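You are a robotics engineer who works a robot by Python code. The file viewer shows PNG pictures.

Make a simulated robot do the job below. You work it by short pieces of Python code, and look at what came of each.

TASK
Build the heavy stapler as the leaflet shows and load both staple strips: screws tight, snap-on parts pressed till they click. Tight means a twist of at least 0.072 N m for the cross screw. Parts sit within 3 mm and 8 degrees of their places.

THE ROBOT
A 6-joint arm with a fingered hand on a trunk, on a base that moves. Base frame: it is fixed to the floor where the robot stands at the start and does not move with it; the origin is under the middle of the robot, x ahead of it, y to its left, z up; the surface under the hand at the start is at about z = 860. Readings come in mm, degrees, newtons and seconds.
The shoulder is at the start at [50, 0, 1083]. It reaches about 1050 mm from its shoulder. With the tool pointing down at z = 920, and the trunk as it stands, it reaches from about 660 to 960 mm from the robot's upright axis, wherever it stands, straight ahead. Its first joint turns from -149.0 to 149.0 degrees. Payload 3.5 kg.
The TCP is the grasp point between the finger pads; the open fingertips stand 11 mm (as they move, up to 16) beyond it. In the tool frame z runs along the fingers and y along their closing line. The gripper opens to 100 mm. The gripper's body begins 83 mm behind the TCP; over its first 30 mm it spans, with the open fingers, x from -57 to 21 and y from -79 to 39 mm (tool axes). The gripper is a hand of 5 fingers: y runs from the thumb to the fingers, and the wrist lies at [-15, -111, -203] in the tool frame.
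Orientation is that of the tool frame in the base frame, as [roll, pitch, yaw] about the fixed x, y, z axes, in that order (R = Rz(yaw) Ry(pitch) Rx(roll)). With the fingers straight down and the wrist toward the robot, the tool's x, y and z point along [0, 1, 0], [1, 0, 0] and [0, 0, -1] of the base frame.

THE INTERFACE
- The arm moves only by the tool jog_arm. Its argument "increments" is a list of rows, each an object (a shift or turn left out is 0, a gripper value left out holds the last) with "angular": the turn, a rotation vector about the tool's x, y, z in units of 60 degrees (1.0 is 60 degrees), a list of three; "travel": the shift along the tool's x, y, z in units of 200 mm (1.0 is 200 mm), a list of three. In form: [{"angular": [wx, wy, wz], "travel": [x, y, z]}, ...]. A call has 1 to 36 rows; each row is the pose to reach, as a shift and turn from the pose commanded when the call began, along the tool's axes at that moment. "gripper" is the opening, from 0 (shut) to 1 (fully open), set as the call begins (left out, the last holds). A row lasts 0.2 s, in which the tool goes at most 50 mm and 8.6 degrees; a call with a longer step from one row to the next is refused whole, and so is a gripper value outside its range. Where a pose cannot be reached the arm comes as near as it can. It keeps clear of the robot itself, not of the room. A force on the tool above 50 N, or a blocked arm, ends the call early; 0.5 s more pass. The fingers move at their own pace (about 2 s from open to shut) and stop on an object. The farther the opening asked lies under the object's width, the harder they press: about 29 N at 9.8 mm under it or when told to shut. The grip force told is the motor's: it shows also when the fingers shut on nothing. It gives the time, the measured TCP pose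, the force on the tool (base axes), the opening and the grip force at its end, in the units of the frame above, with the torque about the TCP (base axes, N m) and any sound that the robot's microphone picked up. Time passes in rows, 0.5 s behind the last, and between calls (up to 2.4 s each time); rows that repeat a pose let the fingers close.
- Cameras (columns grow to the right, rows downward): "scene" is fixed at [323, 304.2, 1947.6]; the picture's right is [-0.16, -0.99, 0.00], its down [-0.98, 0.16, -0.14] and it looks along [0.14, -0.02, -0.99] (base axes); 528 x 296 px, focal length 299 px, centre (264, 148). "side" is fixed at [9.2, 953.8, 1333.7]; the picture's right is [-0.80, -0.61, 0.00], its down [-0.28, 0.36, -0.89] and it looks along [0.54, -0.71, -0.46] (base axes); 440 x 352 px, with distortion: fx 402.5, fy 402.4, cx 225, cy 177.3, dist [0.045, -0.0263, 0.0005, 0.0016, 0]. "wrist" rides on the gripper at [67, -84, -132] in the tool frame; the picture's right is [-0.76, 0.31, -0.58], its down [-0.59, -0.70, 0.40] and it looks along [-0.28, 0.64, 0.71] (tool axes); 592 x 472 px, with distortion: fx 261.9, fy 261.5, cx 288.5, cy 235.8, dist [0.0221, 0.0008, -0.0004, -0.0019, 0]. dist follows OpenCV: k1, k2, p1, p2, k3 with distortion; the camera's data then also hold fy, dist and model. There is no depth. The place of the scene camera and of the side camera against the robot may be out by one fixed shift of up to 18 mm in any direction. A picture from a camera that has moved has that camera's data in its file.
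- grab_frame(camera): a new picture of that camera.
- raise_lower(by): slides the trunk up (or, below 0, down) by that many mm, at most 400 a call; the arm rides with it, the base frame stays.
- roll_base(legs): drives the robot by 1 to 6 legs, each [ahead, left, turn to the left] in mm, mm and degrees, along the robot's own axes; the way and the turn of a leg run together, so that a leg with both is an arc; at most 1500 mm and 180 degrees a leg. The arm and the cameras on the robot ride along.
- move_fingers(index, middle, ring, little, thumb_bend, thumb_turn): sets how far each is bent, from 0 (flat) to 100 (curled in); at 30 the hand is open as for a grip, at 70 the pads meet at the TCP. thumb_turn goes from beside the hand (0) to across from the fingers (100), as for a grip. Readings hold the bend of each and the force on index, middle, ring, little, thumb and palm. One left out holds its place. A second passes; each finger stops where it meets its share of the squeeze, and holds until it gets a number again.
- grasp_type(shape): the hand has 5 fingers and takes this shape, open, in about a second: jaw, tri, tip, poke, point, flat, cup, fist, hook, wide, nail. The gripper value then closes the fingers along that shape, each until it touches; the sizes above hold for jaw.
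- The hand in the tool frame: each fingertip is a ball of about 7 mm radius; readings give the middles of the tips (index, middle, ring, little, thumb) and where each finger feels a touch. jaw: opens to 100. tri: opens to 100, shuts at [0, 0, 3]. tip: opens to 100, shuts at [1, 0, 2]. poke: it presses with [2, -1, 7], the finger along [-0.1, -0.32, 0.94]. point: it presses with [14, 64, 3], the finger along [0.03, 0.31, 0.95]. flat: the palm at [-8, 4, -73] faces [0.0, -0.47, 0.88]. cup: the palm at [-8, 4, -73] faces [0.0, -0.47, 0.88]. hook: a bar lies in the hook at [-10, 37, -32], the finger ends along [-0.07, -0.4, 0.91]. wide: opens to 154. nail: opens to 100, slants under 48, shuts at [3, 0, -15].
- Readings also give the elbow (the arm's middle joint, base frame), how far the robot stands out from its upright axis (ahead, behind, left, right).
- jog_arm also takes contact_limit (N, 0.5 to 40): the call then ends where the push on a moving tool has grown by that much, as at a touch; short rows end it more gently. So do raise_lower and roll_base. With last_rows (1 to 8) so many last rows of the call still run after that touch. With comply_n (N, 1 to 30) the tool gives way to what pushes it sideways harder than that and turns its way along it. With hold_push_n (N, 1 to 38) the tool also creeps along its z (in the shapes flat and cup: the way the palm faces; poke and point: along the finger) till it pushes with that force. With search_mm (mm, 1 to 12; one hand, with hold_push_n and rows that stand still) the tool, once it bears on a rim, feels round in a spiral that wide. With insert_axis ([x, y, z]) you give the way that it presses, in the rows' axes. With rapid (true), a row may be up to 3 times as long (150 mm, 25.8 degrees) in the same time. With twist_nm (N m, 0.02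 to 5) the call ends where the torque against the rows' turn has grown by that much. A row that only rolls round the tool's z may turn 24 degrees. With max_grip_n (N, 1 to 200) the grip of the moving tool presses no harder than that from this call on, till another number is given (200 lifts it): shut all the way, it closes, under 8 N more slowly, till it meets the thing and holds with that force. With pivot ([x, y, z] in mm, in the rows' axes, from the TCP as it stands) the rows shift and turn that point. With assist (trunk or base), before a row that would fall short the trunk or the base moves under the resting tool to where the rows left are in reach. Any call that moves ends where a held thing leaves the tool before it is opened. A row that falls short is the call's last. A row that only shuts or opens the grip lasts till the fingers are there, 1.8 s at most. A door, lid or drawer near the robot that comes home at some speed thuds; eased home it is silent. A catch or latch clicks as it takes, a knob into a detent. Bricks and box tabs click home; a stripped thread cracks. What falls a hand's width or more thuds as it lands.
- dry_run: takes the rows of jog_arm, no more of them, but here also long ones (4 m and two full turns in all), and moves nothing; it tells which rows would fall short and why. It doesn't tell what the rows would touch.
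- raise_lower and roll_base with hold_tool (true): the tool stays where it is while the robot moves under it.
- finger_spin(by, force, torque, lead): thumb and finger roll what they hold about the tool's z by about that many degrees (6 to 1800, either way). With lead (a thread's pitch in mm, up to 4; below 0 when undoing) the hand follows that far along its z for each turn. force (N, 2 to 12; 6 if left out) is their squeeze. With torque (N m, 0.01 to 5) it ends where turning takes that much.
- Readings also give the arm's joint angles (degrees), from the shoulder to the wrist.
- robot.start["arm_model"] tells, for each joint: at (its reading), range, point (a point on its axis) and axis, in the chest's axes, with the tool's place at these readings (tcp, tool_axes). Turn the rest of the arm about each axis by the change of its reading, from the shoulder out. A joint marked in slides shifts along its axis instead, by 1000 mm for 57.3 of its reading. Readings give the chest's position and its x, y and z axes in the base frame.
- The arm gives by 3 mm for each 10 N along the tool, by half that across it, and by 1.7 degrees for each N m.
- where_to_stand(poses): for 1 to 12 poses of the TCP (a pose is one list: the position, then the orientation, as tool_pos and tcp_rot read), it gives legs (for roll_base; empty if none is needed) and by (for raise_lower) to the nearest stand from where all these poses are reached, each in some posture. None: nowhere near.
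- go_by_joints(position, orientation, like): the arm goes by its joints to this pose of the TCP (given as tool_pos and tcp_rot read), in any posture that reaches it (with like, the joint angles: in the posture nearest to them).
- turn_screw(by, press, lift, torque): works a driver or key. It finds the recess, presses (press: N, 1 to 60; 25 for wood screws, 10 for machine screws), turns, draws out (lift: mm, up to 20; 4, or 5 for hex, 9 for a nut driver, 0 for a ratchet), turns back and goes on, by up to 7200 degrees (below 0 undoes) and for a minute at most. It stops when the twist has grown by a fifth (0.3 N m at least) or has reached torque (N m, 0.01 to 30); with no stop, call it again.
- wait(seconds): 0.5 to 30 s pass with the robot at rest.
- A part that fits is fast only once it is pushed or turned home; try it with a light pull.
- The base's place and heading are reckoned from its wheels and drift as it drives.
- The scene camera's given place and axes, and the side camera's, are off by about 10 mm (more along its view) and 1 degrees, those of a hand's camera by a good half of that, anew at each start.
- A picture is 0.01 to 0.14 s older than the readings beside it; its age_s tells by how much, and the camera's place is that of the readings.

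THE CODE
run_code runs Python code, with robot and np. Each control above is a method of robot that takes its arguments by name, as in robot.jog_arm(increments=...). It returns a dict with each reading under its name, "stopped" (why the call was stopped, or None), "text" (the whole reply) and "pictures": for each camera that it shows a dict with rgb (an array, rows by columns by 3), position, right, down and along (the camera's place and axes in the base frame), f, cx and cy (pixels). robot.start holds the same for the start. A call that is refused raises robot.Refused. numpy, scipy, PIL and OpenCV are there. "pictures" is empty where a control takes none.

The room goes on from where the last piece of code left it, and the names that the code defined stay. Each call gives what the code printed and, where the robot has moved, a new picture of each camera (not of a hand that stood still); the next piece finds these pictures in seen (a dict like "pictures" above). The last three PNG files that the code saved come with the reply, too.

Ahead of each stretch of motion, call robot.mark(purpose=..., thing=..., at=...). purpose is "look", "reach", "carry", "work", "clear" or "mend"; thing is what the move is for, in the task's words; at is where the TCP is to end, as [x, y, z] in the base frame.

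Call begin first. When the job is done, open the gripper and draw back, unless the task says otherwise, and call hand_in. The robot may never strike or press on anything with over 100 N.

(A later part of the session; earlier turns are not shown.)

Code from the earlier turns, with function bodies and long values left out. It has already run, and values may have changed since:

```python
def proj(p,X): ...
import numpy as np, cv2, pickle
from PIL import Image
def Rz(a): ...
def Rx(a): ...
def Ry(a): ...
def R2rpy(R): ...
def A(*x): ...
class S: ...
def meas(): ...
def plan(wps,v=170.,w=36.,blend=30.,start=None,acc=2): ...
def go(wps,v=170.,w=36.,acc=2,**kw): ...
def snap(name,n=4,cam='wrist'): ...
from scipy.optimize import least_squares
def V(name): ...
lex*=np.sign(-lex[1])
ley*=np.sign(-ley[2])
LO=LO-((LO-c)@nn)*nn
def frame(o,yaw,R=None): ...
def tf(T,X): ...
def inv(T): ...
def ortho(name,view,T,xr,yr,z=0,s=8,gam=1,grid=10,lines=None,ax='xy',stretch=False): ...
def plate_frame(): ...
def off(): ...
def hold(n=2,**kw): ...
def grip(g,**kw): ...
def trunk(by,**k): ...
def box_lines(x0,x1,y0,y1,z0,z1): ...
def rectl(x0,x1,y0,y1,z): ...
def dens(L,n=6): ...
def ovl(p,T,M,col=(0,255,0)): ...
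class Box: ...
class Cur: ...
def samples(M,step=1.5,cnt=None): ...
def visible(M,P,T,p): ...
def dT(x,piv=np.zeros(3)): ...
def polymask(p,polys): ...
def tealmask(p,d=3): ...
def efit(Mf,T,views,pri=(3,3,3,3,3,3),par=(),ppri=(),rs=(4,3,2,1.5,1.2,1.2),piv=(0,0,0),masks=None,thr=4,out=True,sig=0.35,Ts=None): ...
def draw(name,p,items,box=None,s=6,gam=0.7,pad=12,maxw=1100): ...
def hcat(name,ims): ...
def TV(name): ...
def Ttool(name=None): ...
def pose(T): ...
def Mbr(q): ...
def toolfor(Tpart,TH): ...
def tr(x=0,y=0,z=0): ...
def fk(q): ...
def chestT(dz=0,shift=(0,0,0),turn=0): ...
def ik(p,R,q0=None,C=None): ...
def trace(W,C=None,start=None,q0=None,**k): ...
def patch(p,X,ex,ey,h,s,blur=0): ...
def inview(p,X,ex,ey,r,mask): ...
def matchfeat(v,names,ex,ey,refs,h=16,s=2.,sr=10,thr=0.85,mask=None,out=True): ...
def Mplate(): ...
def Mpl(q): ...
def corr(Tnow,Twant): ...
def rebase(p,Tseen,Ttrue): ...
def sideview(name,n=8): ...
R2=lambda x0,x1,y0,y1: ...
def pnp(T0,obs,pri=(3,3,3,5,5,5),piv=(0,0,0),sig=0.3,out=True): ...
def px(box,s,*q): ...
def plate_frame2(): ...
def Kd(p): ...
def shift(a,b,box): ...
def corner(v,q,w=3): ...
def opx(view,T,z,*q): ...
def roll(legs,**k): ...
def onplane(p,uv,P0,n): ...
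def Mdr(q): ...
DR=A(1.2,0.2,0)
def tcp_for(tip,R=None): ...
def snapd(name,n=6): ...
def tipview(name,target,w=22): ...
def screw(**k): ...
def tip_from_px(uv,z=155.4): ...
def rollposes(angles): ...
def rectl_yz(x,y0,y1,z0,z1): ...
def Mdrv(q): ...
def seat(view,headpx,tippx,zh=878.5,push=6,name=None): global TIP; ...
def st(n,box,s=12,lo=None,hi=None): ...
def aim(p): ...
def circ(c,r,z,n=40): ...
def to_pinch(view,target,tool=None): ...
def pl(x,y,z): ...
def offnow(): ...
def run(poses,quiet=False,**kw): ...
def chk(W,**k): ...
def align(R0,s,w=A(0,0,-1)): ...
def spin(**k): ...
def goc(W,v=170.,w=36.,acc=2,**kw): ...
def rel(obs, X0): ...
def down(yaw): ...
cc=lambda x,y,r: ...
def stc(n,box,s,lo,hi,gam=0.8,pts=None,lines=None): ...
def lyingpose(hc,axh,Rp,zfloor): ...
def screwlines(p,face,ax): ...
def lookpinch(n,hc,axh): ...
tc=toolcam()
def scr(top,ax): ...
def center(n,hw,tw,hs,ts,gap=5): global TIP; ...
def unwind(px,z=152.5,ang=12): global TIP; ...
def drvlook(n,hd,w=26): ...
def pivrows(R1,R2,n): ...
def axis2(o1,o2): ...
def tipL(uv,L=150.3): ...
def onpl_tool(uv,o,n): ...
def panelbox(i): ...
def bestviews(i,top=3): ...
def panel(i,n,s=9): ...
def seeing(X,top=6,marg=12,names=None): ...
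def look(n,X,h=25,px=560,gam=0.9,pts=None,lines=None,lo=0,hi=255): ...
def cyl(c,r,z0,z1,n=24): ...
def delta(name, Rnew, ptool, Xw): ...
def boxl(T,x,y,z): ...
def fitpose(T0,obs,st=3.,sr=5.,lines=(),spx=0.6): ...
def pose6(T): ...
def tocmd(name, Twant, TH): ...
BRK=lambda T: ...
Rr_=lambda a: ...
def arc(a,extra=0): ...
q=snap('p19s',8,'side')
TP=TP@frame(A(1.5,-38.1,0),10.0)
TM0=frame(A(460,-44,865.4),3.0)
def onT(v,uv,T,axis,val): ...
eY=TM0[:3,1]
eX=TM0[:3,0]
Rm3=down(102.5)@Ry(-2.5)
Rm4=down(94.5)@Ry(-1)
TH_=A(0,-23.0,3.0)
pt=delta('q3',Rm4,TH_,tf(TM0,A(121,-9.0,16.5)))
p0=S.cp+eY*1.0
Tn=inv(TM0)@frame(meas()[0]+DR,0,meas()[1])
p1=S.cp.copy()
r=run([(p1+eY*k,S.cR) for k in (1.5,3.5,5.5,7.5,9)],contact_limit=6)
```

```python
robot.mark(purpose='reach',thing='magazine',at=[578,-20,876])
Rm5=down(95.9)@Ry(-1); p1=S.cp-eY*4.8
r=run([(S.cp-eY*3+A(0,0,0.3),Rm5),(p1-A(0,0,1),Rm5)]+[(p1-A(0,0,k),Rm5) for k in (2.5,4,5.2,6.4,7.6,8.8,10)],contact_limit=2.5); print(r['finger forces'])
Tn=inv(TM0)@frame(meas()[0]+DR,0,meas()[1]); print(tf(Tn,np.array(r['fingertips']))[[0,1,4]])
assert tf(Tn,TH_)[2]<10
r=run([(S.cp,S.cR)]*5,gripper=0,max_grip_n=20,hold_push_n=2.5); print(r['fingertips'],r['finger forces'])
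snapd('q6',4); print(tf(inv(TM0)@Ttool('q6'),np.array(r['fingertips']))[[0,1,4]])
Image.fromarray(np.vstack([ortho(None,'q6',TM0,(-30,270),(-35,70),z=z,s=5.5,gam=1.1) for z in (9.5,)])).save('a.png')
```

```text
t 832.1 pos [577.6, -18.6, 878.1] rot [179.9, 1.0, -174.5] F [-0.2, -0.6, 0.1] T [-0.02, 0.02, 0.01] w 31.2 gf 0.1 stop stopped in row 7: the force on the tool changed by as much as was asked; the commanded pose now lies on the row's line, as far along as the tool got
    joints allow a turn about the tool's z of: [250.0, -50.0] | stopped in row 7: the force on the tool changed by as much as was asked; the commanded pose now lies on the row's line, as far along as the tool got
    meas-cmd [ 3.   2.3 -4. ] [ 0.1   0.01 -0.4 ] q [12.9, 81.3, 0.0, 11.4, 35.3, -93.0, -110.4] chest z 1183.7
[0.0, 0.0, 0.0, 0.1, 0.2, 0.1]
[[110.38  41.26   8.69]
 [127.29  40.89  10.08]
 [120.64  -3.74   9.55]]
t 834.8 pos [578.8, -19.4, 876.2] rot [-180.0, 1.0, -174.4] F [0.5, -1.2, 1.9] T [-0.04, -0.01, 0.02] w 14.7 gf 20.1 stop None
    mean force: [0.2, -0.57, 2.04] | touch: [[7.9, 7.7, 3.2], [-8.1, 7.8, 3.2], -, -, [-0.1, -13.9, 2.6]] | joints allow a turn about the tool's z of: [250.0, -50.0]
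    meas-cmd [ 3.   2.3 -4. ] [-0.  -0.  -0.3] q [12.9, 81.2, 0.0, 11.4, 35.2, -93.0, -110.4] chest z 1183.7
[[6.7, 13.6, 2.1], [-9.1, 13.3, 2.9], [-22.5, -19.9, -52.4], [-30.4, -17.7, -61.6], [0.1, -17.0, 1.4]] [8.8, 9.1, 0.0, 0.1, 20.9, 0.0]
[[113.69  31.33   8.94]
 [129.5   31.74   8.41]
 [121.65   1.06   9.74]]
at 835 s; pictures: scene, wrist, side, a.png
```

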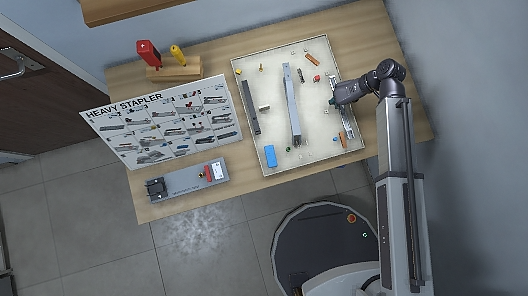

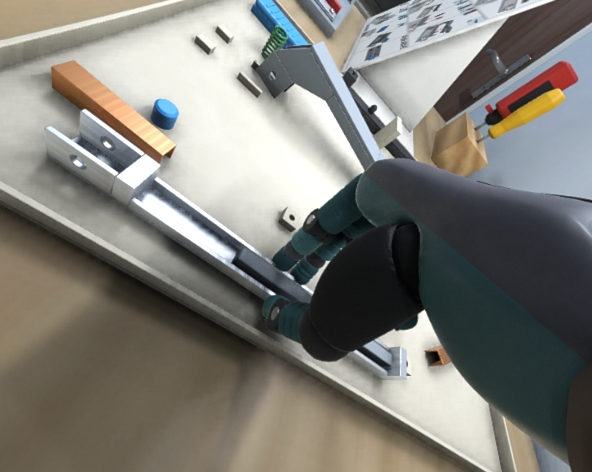

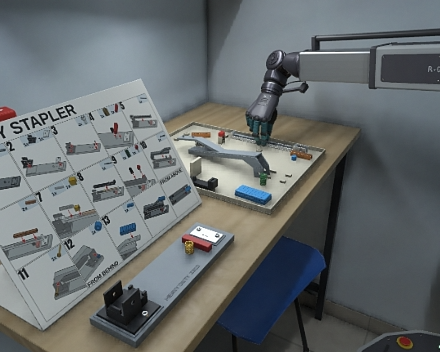

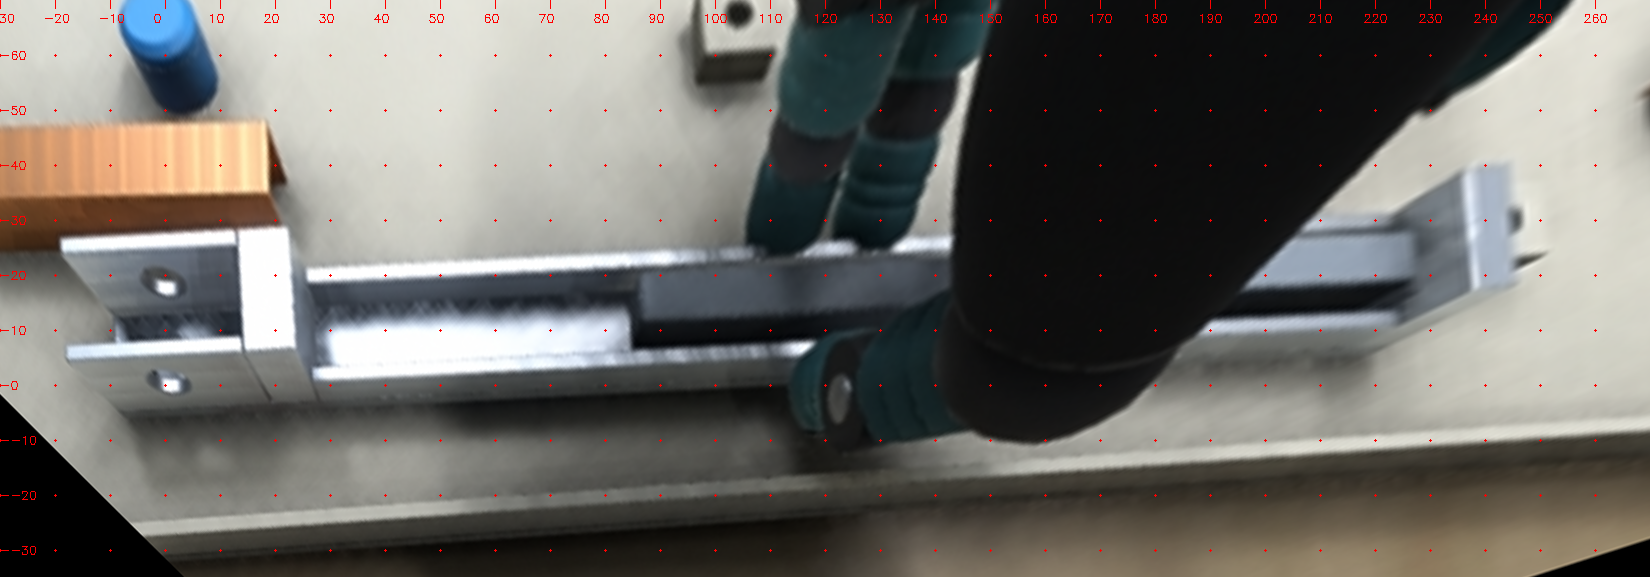

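```python
robot.mark(purpose='carry',thing='magazine',at=[391,567,908])
r=go([(S.cp+A(0,0,10),None,25),(S.cp+A(0,3,40),None,60)],acc=1); print(r['fingertips'],r['finger forces'])
snapd('q7',6)
hcat('a.png',[stc('q7',(30,95,270,300),4,0,255,gam=1.2),stc('q7',(345,325,425,395),8,0,255,gam=1.2)])
hcat('b.png',[stc('q6',(30,95,270,300),4,0,255,gam=1.2),stc('q6',(345,325,425,395),8,0,255,gam=1.2)])
```

```text
t 836.3 pos [578.8, -16.4, 915.6] rot [179.9, 1.0, -174.5] F [0.3, 0.1, -2.2] T [0.0, -0.02, -0.01] w 14.6 gf 20.2 stop None
    touch: [[7.0, 9.3, 3.3], [-9.7, 8.1, 1.7], -, -, [0.0, -13.1, 1.6]] | joints allow a turn about the tool's z of: [240.0, -40.0]
    meas-cmd [ 3.   2.3 -4.6] [ 0.1   0.01 -0.4 ] q [12.6, 84.5, 0.0, 11.1, 35.5, -95.5, -108.3] chest z 1183.7
[[6.7, 13.6, 2.1], [-9.1, 13.3, 2.9], [-23.7, -19.9, -55.6], [-31.5, -17.0, -62.3], [0.1, -17.0, 1.4]] [8.9, 8.9, 0.0, 0.0, 17.8, 0.1]
at 836 s; pictures: scene, wrist, side, a.png, b.png
```

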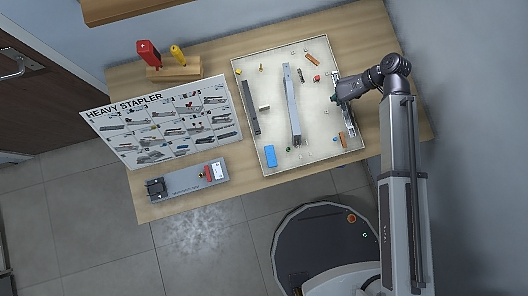

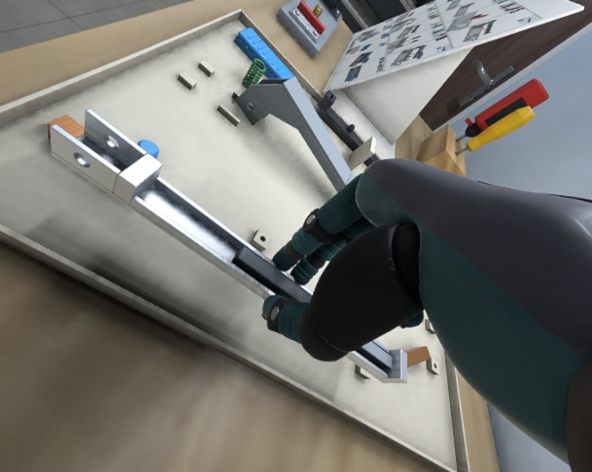

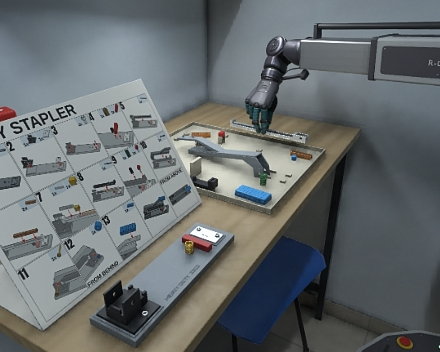

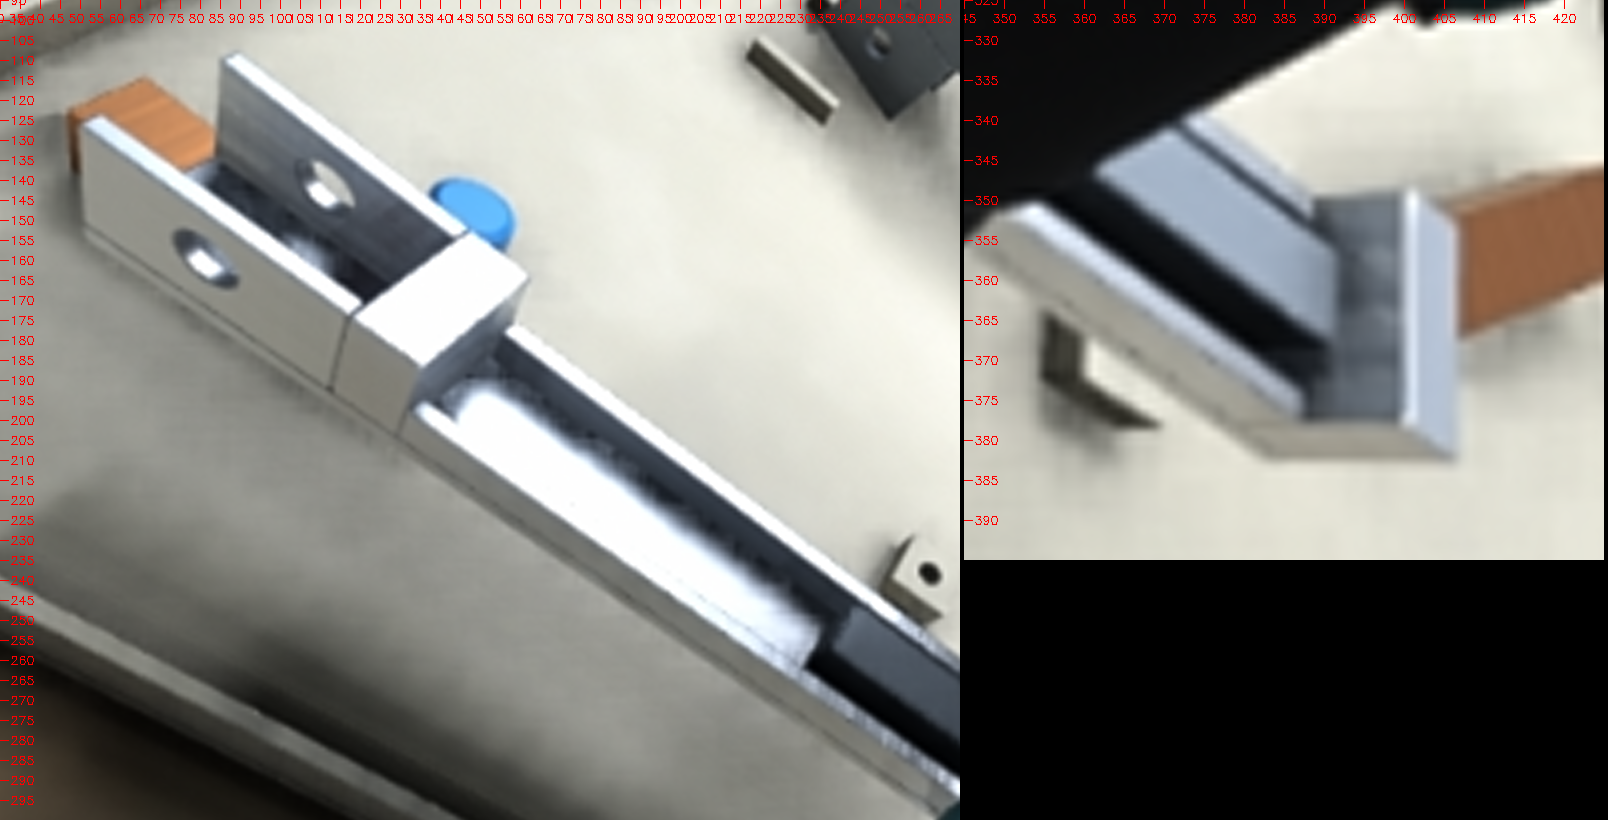

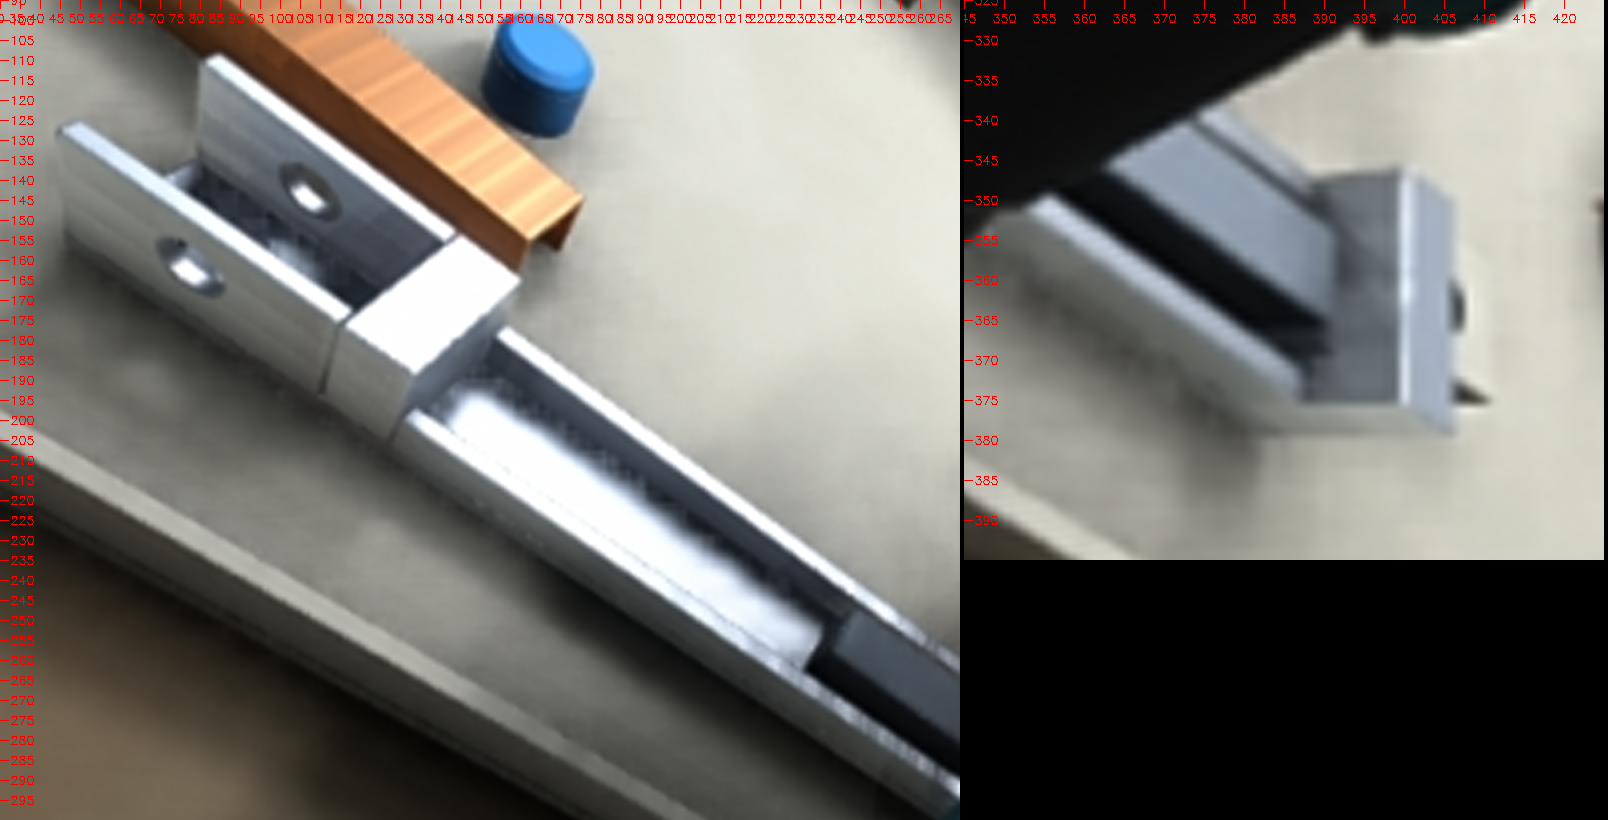

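```python
def Mpts(m):
    xr,xb0,xb1,xn0,xn1,w,H,hw,zp,Hn=m
    return dict(rtn=(xr,-w,H),rtf=(xr,w,H),rbn=(xr,-w,0),pin=(0,-w,zp),b1n=(xb1,-w,H),b1f=(xb1,w,H),b0n=(xb0,-w,H),b0f=(xb0,w,H),wt=(xb1,-w,hw),wb=(xb1,-w,0),n1n=(xn1,-w,Hn),n0n=(xn0,-w,Hn),n0f=(xn0,w,Hn),n1f=(xn1,w,Hn),n1b=(xn1,-w,0))
L6=dict(rtn=(43.5,127.3),rtf=(85.3,108),rbn=(46,157.5),pin=(77.5,161.7),b1n=(133.5,188),b1f=(160.3,165),b0n=(116,176.5),b0f=(145,153.3),wt=(131.3,199),wb=(126.5,207),n1n=(406.5,379.3),n0n=(400,375.3),n0f=(400,346),n1f=(406,350),n1b=(382,379.3))
L7=dict(rtn=(50,125.8),rtf=(88.8,107.8),rbn=(50.5,156),pin=(81.3,159.7),b1n=(135.7,186.3),b1f=(162.3,164),b0n=(118.5,174),b0f=(147.3,152.3),wt=(133.3,197),wb=(128.5,205.5),n1n=(406.8,382.5),n0n=(400,378),n0f=(400.7,348.7),n1f=(406.8,353),n1b=(383,382.5))
m0=A(-14,15.5,24,223,231,10.7,19,9.5,12.5,19); v6=V('q6')
def f(x):
    T=TM0@frame(A(x[10],x[11],0),x[12],Rz(x[12])@Rx(x[13])@Ry(x[14])); P_=Mpts(x[:10])
    return np.r_[np.concatenate([proj(v6,tf(T,A(*P_[k])))-A(*u) for k,u in L6.items()]),x[13]/3,x[14]/0.3]
s=least_squares(f,np.r_[m0,2,10,3,0,0]); print(s.x.round(2),s.fun.round(1)); MM=s.x[:10].copy(); x=s.x
TM6=TM0@frame(A(x[10],x[11],0),x[12],Rz(x[12])@Rx(x[13])@Ry(x[14])); THM=inv(Ttool('q6'))@TM6; print(THM.round(3))
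THM=fitpose(THM,[(tc,Mpts(MM)[k],u) for k,u in L7.items()],st=(1,1,1),sr=(5,3,3)); print(THM.round(3))
print('rail',onT('q6',[(242,246.5),(237.5,254.5)],TM6,'z',11.3))
```

```text
[-13.46  16.42  24.85 223.25 230.02  10.22  19.94  10.56  11.77  19.48   1.1    9.46   3.04  -0.25   0.03] [ 0.7 -0.1 -0.7  0.   0.6 -1.   0.   0.   0.   0.5  0.6  0.  -0.3 -0.3  0.5  0.2 -1.4 -0.5 -0.2  1.6 -0.5 -0.  -0.  -0.4  0.4 -0.2  0.1  0.1  0.3
  0.  -0.1  0.1]
[[ -1.     0.01  -0.02 120.29]
 [  0.01   1.     0.01  -3.18]
 [  0.02   0.01  -1.     9.08]
 [  0.     0.     0.     1.  ]]
fit dq [ 0.13  2.07 -0.74 -0.59 -0.31 -1.08] sd [0.13 0.27 0.37 0.51 0.13 0.09] res [-0.6 -0.4  0.5 -0.1  0.5 -1.1 -0.1  0.1 -0.1  0.2  0.8  0.2 -0.2  0.2  0.8  0.4 -1.4 -0.3 -0.3  1.5 -0.1 -0.2  0.5 -0.2  0.3 -0.2 -0.1 -0.1 -0.3
  0. ]
[[ -1.    -0.01  -0.01 120.2 ]
 [ -0.01   1.     0.01  -1.11]
 [  0.01   0.01  -1.     9.83]
 [  0.     0.     0.     1.  ]]
rail [[84.13  4.61 11.3 ]
 [84.15 -1.69 11.3 ]]
at 836 s; pictures: none, as the robot has not moved
```

```python
pM,RM_=toolfor(TP@frame(A(-10,0,54),0),THM); print(pM,R2rpy(RM_)); OFF=A(2.7,2.5,-3)
W=[(A(570,0,965),None,110),(A(480,230,975),down(50)),(A(405,450,965),down(12)),(aim(pM+A(0,-8,14)),RM_),(aim(pM),RM_,60)]
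trace(W,q0=np.array(S.last['joint angles']),v=160,w=32)
r=goc(W,v=160,w=32,acc=3); print(r['fingertips'],r['finger forces'])
snapd('q8',8); q=snap('q8s',8,'side'); q['fixed']='side'
def MAG(T):
    xr,xb0,xb1,xn0,xn1,w,H,hw,zp,Hn=MM
    return boxl(T,(xr,xb1),(-w,w),(0,H))+boxl(T,(xb1,xn0),(-w,w),(0,hw))[:2]+boxl(T,(xn0,xn1),(-w,w),(0,Hn))
def dl(n,L): return [proj(V(n),dens(np.array(l),3) if False else np.vstack([np.linspace(a,b,12) for a,b in zip(l[:-1],l[1:])])) for l in L]
hcat('a.png',[stc('q8',(10,80,190,260),7,0,255,gam=0.6,lines=dl('q8',MAG(Ttool('q8')@THM)+BRK(TP)))])
```

```text
[393.12 567.06 941.71] [179.13   0.71  98.71]
n 24 min [ -57.1   85.3    0.    -0.2  -31.4  -97.1 -108.2] max [ 12.7  89.2   0.   10.9  37.1 -51.7  56.8] end [-57.1  86.5   0.    7.7 -31.4 -63.4  56.8] bad [(11, 3), (12, 3), (13, 3), (14, 3)]
NOT OK (12, {'L': 478, 'el': np.float64(-0.9), 'az': np.float64(20.8), 'j6': np.float64(55.0), 'ok': False}) 3
Traceback (most recent call last):
  File "code311", line 4, in <module>
    r=goc(W,v=160,w=32,acc=3); print(r['fingertips'],r['finger forces'])
  File "code136", line 2, in goc
    assert chk(W,v=v,w=w,acc=acc),'not in reach'
           ~~~^^^^^^^^^^^^^^^^^^^
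AssertionError: not in reach
at 836 s; pictures: none, as the robot has not moved
```

```python
W=[(A(572,0,965),None,110),(A(505,230,978),down(58)),(A(440,400,972),down(24)),(A(405,500,968),down(11)),(aim(pM+A(0,-6,12)),RM_),(aim(pM),RM_,60)]
trace(W,q0=np.array(S.last['joint angles']),v=160,w=32)
def leafdist(P):
    P=np.atleast_2d(P); n=np.cross(lex,ley); n=n*np.sign(-n[0]); a=(P-LO)@lex; b=(P-LO)@ley; c=(P-LO)@n
    return np.sqrt(np.maximum(0,np.maximum(-a-5,a-425))**2+np.maximum(0,np.maximum(-b,b-305))**2+c**2)
print(min(leafdist(tf(frame(p_,0,R_)@THM,np.array([[x,0,0] for x in range(-14,231,20)]))).min() for p_,R_ in plan(W,v=160,w=32,acc=3)))
r=goc(W,v=160,w=32,acc=3); print(r['fingertips'],r['finger forces'])
snapd('q8',8); q=snap('q8s',8,'side'); q['fixed']='side'
def MAG(T):
    xr,xb0,xb1,xn0,xn1,w,H,hw,zp,Hn=MM
    return boxl(T,(xr,xb1),(-w,w),(0,H))+boxl(T,(xb1,xn0),(-w,w),(0,hw))[:2]+boxl(T,(xn0,xn1),(-w,w),(0,Hn))
def dl(n,L): return [proj(V(n),np.vstack([np.linspace(a,b,12) for a,b in zip(l[:-1],l[1:])])) for l in L]
hcat('a.png',[stc('q8',(10,80,190,260),7,0,255,gam=0.6,lines=dl('q8',MAG(Ttool('q8')@THM)+BRK(TP)))])
```

```text
n 24 min [ -57.1   85.3    0.     1.1  -31.4  -97.2 -108.2] max [ 12.7  89.6   0.   10.9  37.1 -52.2  56.8] end [-57.1  86.5   0.    7.7 -31.4 -63.4  56.8] bad []
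77.98523383498899
t 841.7 pos [393.2, 568.1, 943.2] rot [179.1, 0.2, 98.8] F [-0.2, -0.1, -1.4] T [-0.04, -0.01, -0.01] w 12.4 gf 20.0 stop None
    touch: [[8.0, 7.4, 2.1], [-8.4, 8.9, 2.9], -, -, [-1.2, -12.4, 3.2]] | joints allow a turn about the tool's z of: [90.0, -180.0]
    meas-cmd [ 3.98  3.74 -1.51] [0.51 0.05 0.09] q [-56.6, 86.5, 0.0, 7.9, -30.7, -62.8, 56.4] chest z 1183.0
[[8.3, 11.7, 2.7], [-9.1, 13.3, 2.9], [-23.7, -19.9, -55.6], [-31.5, -17.0, -62.3], [-0.8, -18.0, 2.4]] [10.6, 8.7, 0.2, 0.1, 19.1, 0.1]
at 842 s; pictures: scene, wrist, side, a.png
```

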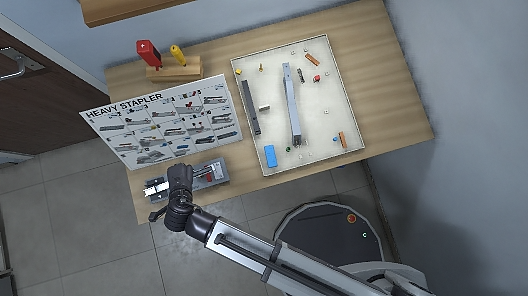

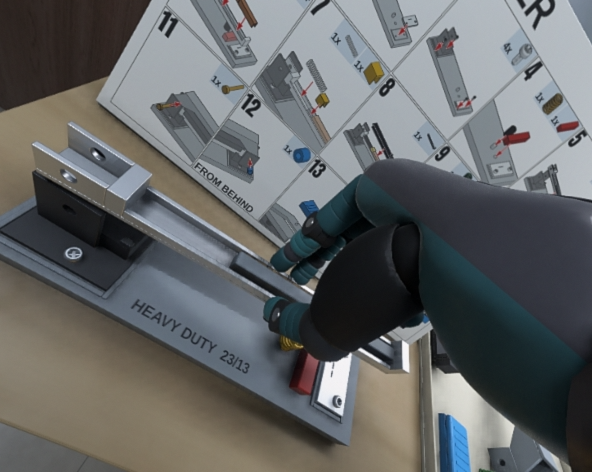

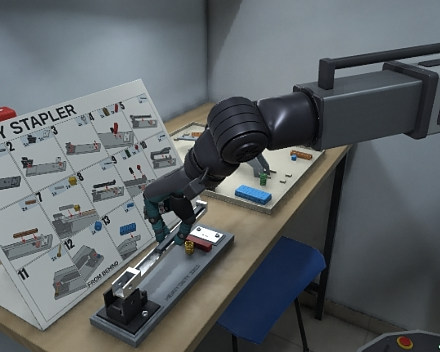

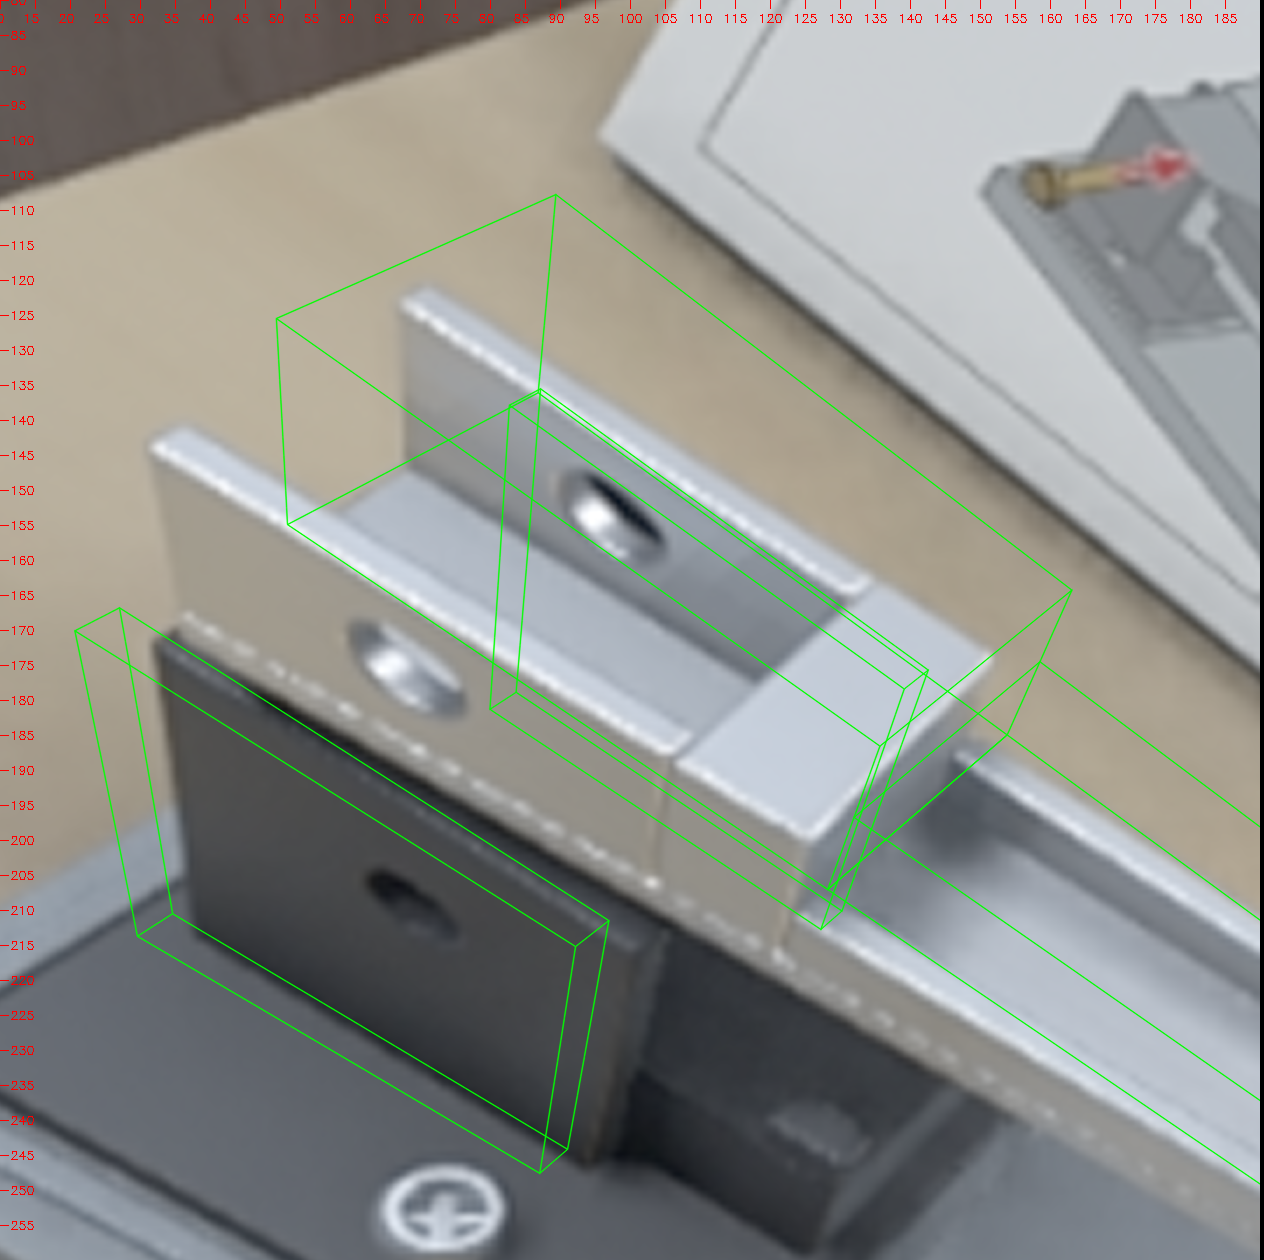

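```python
hcat('a.png',[stc('q8',(275,325,420,460),8,0,255,gam=0.9)])
ortho('b.png','q8',TP,(-60,260),(-60,40),z=0,s=5,gam=0.7)
```

```text
at 842 s; pictures: a.png, b.png
```

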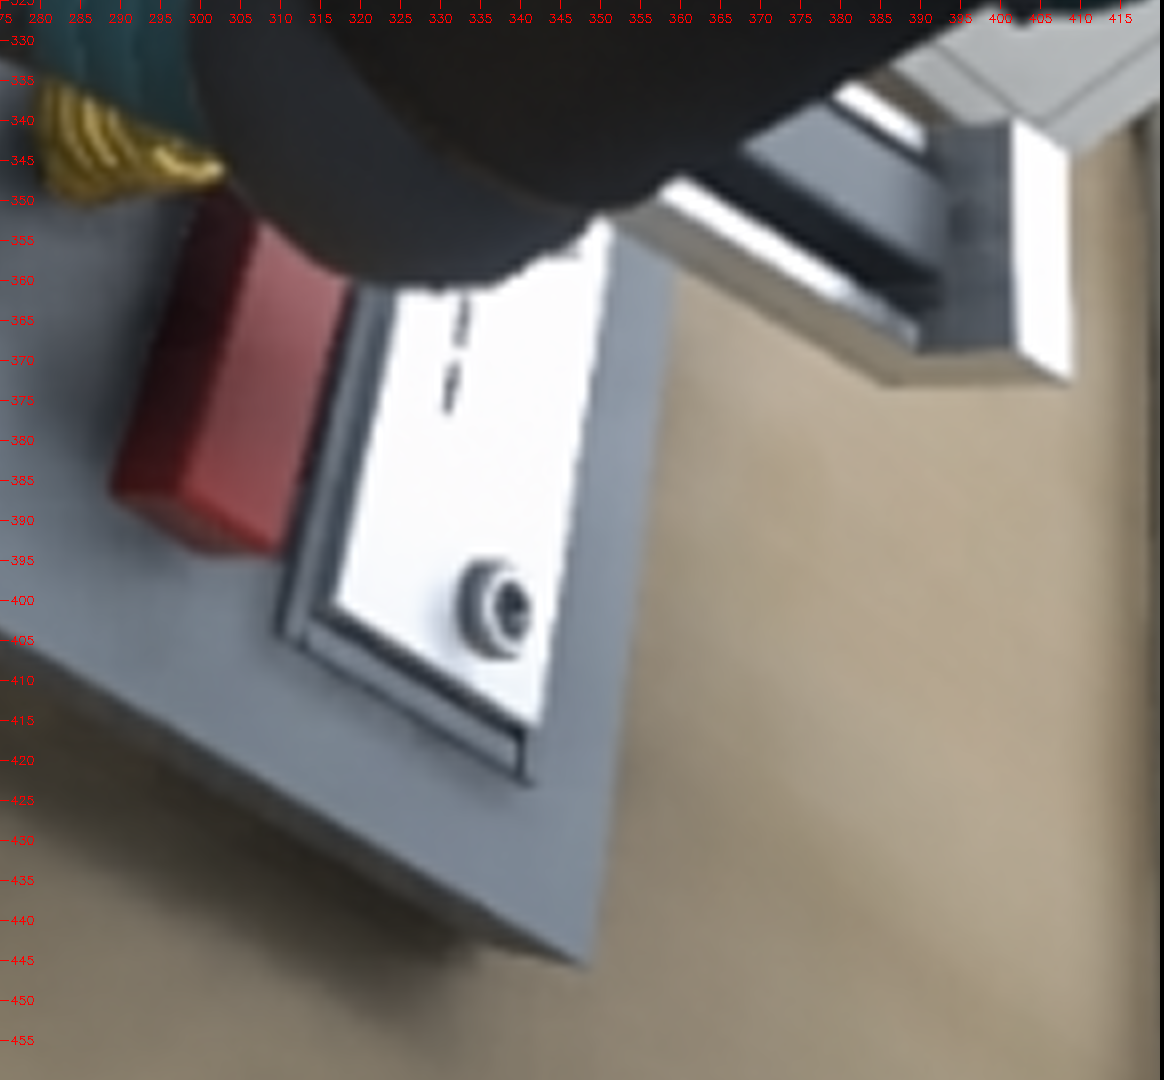

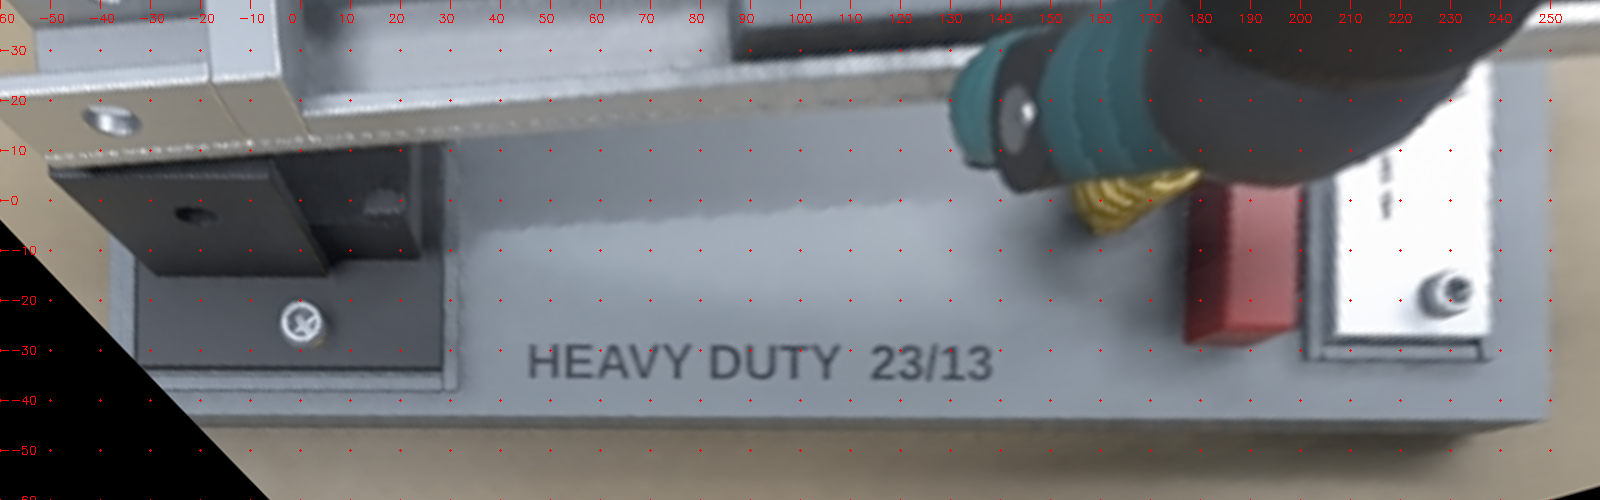

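```python
L8=dict(rtn=(31.3,143.5),rtf=(71,120.3),pin=(68,175.5),b1n=(125.5,200.3),b1f=(152,174.3),b0n=(105.8,188.7),b0f=(135.3,163),wt=(122.8,210.5),wb=(120.7,219),n1n=(409.3,373),n0n=(402,368.5),n0f=(401.3,339.5),n1f=(408.3,344),n1b=(386,373.3))
THM=fitpose(THM,[(tc,Mpts(MM)[k],u) for k,u in L8.items()],st=(2,15,2),sr=(5,3,8)); print(THM.round(3))
v=V('q8'); edge=proj(v,np.array([pl(x,-43.2,0) for x in (0,100,200)]))
TPn=fitpose(TP,[(v,(247,-43.7,0),(348.7,446)),(v,(221.9,-20.9,7.3),(338.7,401)),(v,(0,-28,6.6),(73,252.5)),(v,(-29.75,-18.7,46.8),(31.3,171.5)),(v,(3.7,-18.7,46.8),(100.5,216)),(v,(-29.75,-18.7,3.2),(37.5,213.5)),(v,(3.7,-18.7,3.2),(94,247)),(v,(-13,-18.7,33.5),(68.7,209))],st=(5,5,1.5),sr=(0.4,0.4,2),lines=[(v,(0,-43.7,0),(200,-43.7,0),edge)])
print(pose6(inv(TPn)@Ttool('q8')@THM))
print('cheek pts',onT('q8',[(31.3,171.5),(100.5,216),(37.5,213.5),(94,247),(68.7,209)],TPn,'y',-18.7))
print('lug',onT('q8',[(120,240),(128.5,244.8),(134,242),(125,237)],TPn,'z',25))
```

```text
fit dq [ 0.62 -8.01 -3.7   1.32 -1.26  3.72] sd [0.14 0.34 0.45 0.59 0.15 0.1 ] res [-0.4  0.1  0.   0.3 -0.5  0.4 -0.1 -0.3  0.1 -0.5  0.8  0.1  0.5  0.1  0.1 -0.8 -0.4  0.3 -0.6 -0.3  0.4  0.4  1.   0.3 -0.2 -0.3 -0.6 -0.1]
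[[ -1.     0.05   0.01 119.71]
 [  0.05   1.    -0.01  -9.19]
 [ -0.01  -0.01  -1.    13.41]
 [  0.     0.     0.     1.  ]]
fit dq [ 2.86  1.52  0.57 -0.23  0.26 -0.36] sd [0.17 0.26 0.67 0.27 0.19 0.09] res [-0.3 -0.4 -0.   0.7  1.8  0.9 -0.  -0.2  0.1  0.1 -0.1  0.7 -0.5  1.  -1.5 -1.3  1.5  0.6 -0.3]
[-13.4   -8.63  52.27   1.48  -1.07   4.17]
cheek pts [[-29.76 -18.7   46.62]
 [  3.64 -18.7   46.84]
 [-29.61 -18.7    4.22]
 [  3.87 -18.7    5.16]
 [-12.21 -18.7   33.09]]
lug [[ 14.45 -14.56  25.  ]
 [ 19.6  -14.24  25.  ]
 [ 20.63 -10.95  25.  ]
 [ 15.12 -11.38  25.  ]]
at 842 s; pictures: none, as the robot has not moved
```

```python
TPv=TPn.copy()
p1,R1_=tocmd('q8',TPv@frame(A(-11,0,52),0),THM); p2,R2_=tocmd('q8',TPv@frame(A(-11,0,30),0),THM)
r=go([(p1,R1_),(p2,R2_,50)],v=40,w=12,acc=1); print(r['fingertips'],r['finger forces'])
snapd('q9',6); q=snap('q9s',8,'side'); q['fixed']='side'
hcat('a.png',[stc('q9',(10,95,170,245),7,0,255,gam=0.6),stc('q9',(330,325,425,450),6,0,255,gam=0.9)])
hcat('b.png',[stc('q9s',(100,270,160,335),12,0,255,gam=0.6)])
```

```text
t 842.6 pos [394.1, 565.8, 943.0] rot [179.7, 0.1, 97.6] F [-0.5, -0.4, -0.2] T [-0.01, -0.03, 0.03] w 0.1 gf 5.3 stop stopped in row 3: the held thing left the tool; the commanded pose is now the measured one
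    joints allow a turn about the tool's z of: [90.0, -180.0] | stopped in row 3: the held thing left the tool; the commanded pose is now the measured one
    meas-cmd [ 2.7  2.5 -3. ] [0. 0. 0.] q [-56.5, 86.5, 0.0, 8.0, -30.8, -63.5, 57.3] chest z 1183.0
[[9.3, 4.0, 0.2], [-7.3, 5.7, 4.1], [-23.5, -17.2, -41.6], [-33.4, -16.5, -49.5], [-0.3, -6.3, 1.9]] [0.0, 0.1, 0.1, 0.0, 0.0, 0.1]
at 843 s; pictures: scene, wrist, side, a.png, b.png
```

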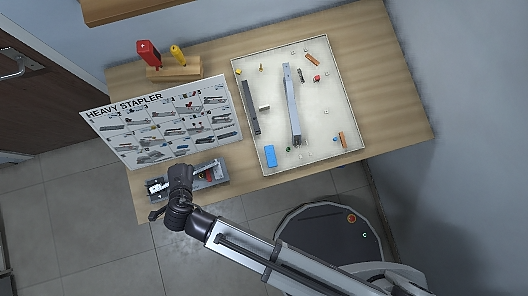

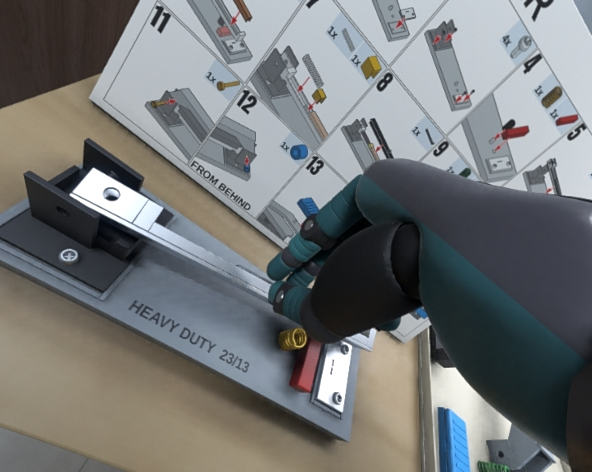

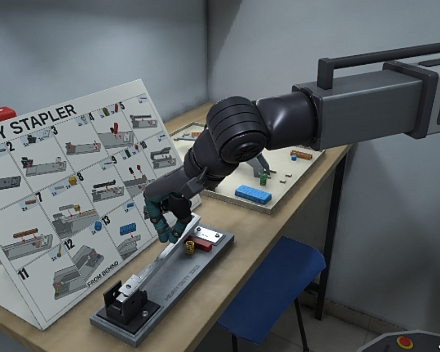

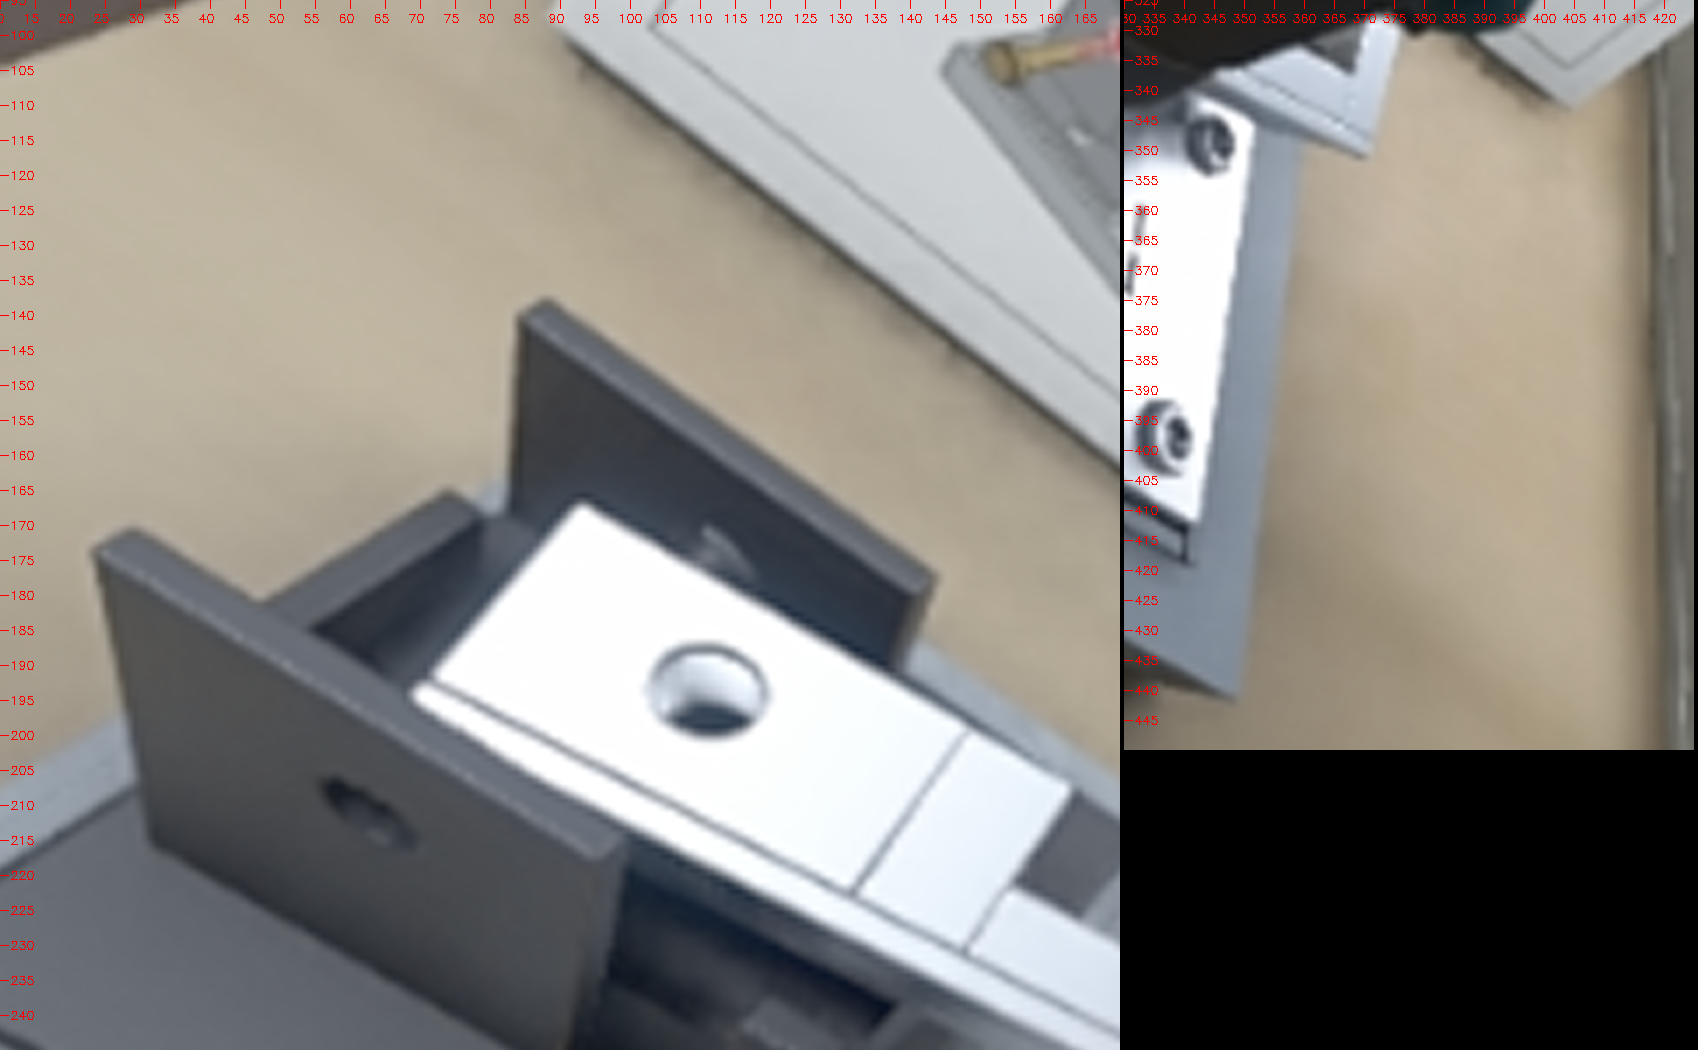

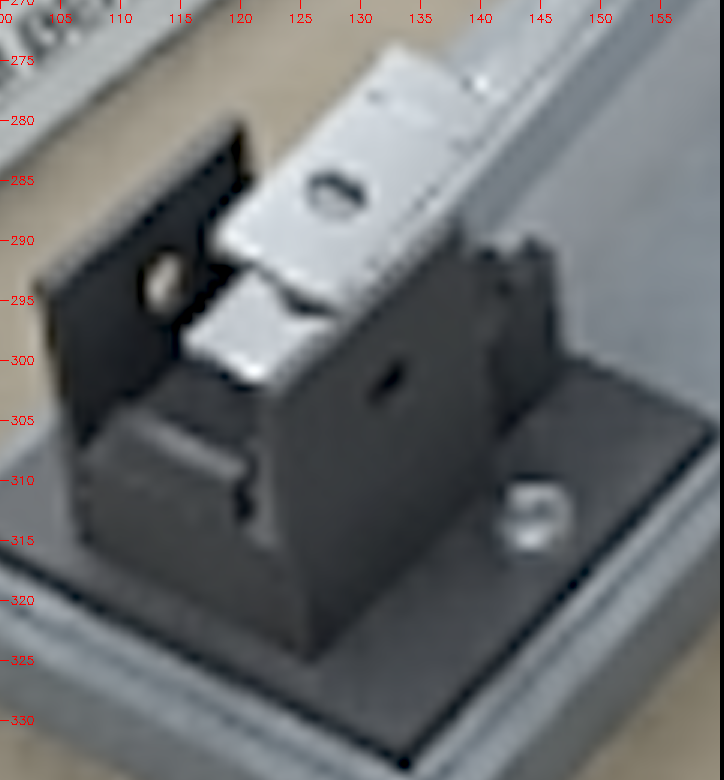

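```python
snapd('q10',8); q=snap('q10s',8,'side'); q['fixed']='side'; q=snap('q10c',8,'scene'); q['fixed']='scene'
hcat('a.png',[stc('q10',(55,150,290,310),6,0,255,gam=1.0)])
hcat('b.png',[stc('q10',(270,300,400,410),7,0,255,gam=1.0),stc('q10s',(150,200,240,275),10,0,255,gam=0.9)])
ortho('c.png','q10c',TP,(-60,270),(-100,110),z=15,s=4,gam=0.9)
```

```text
at 843 s; pictures: a.png, b.png, c.png
```

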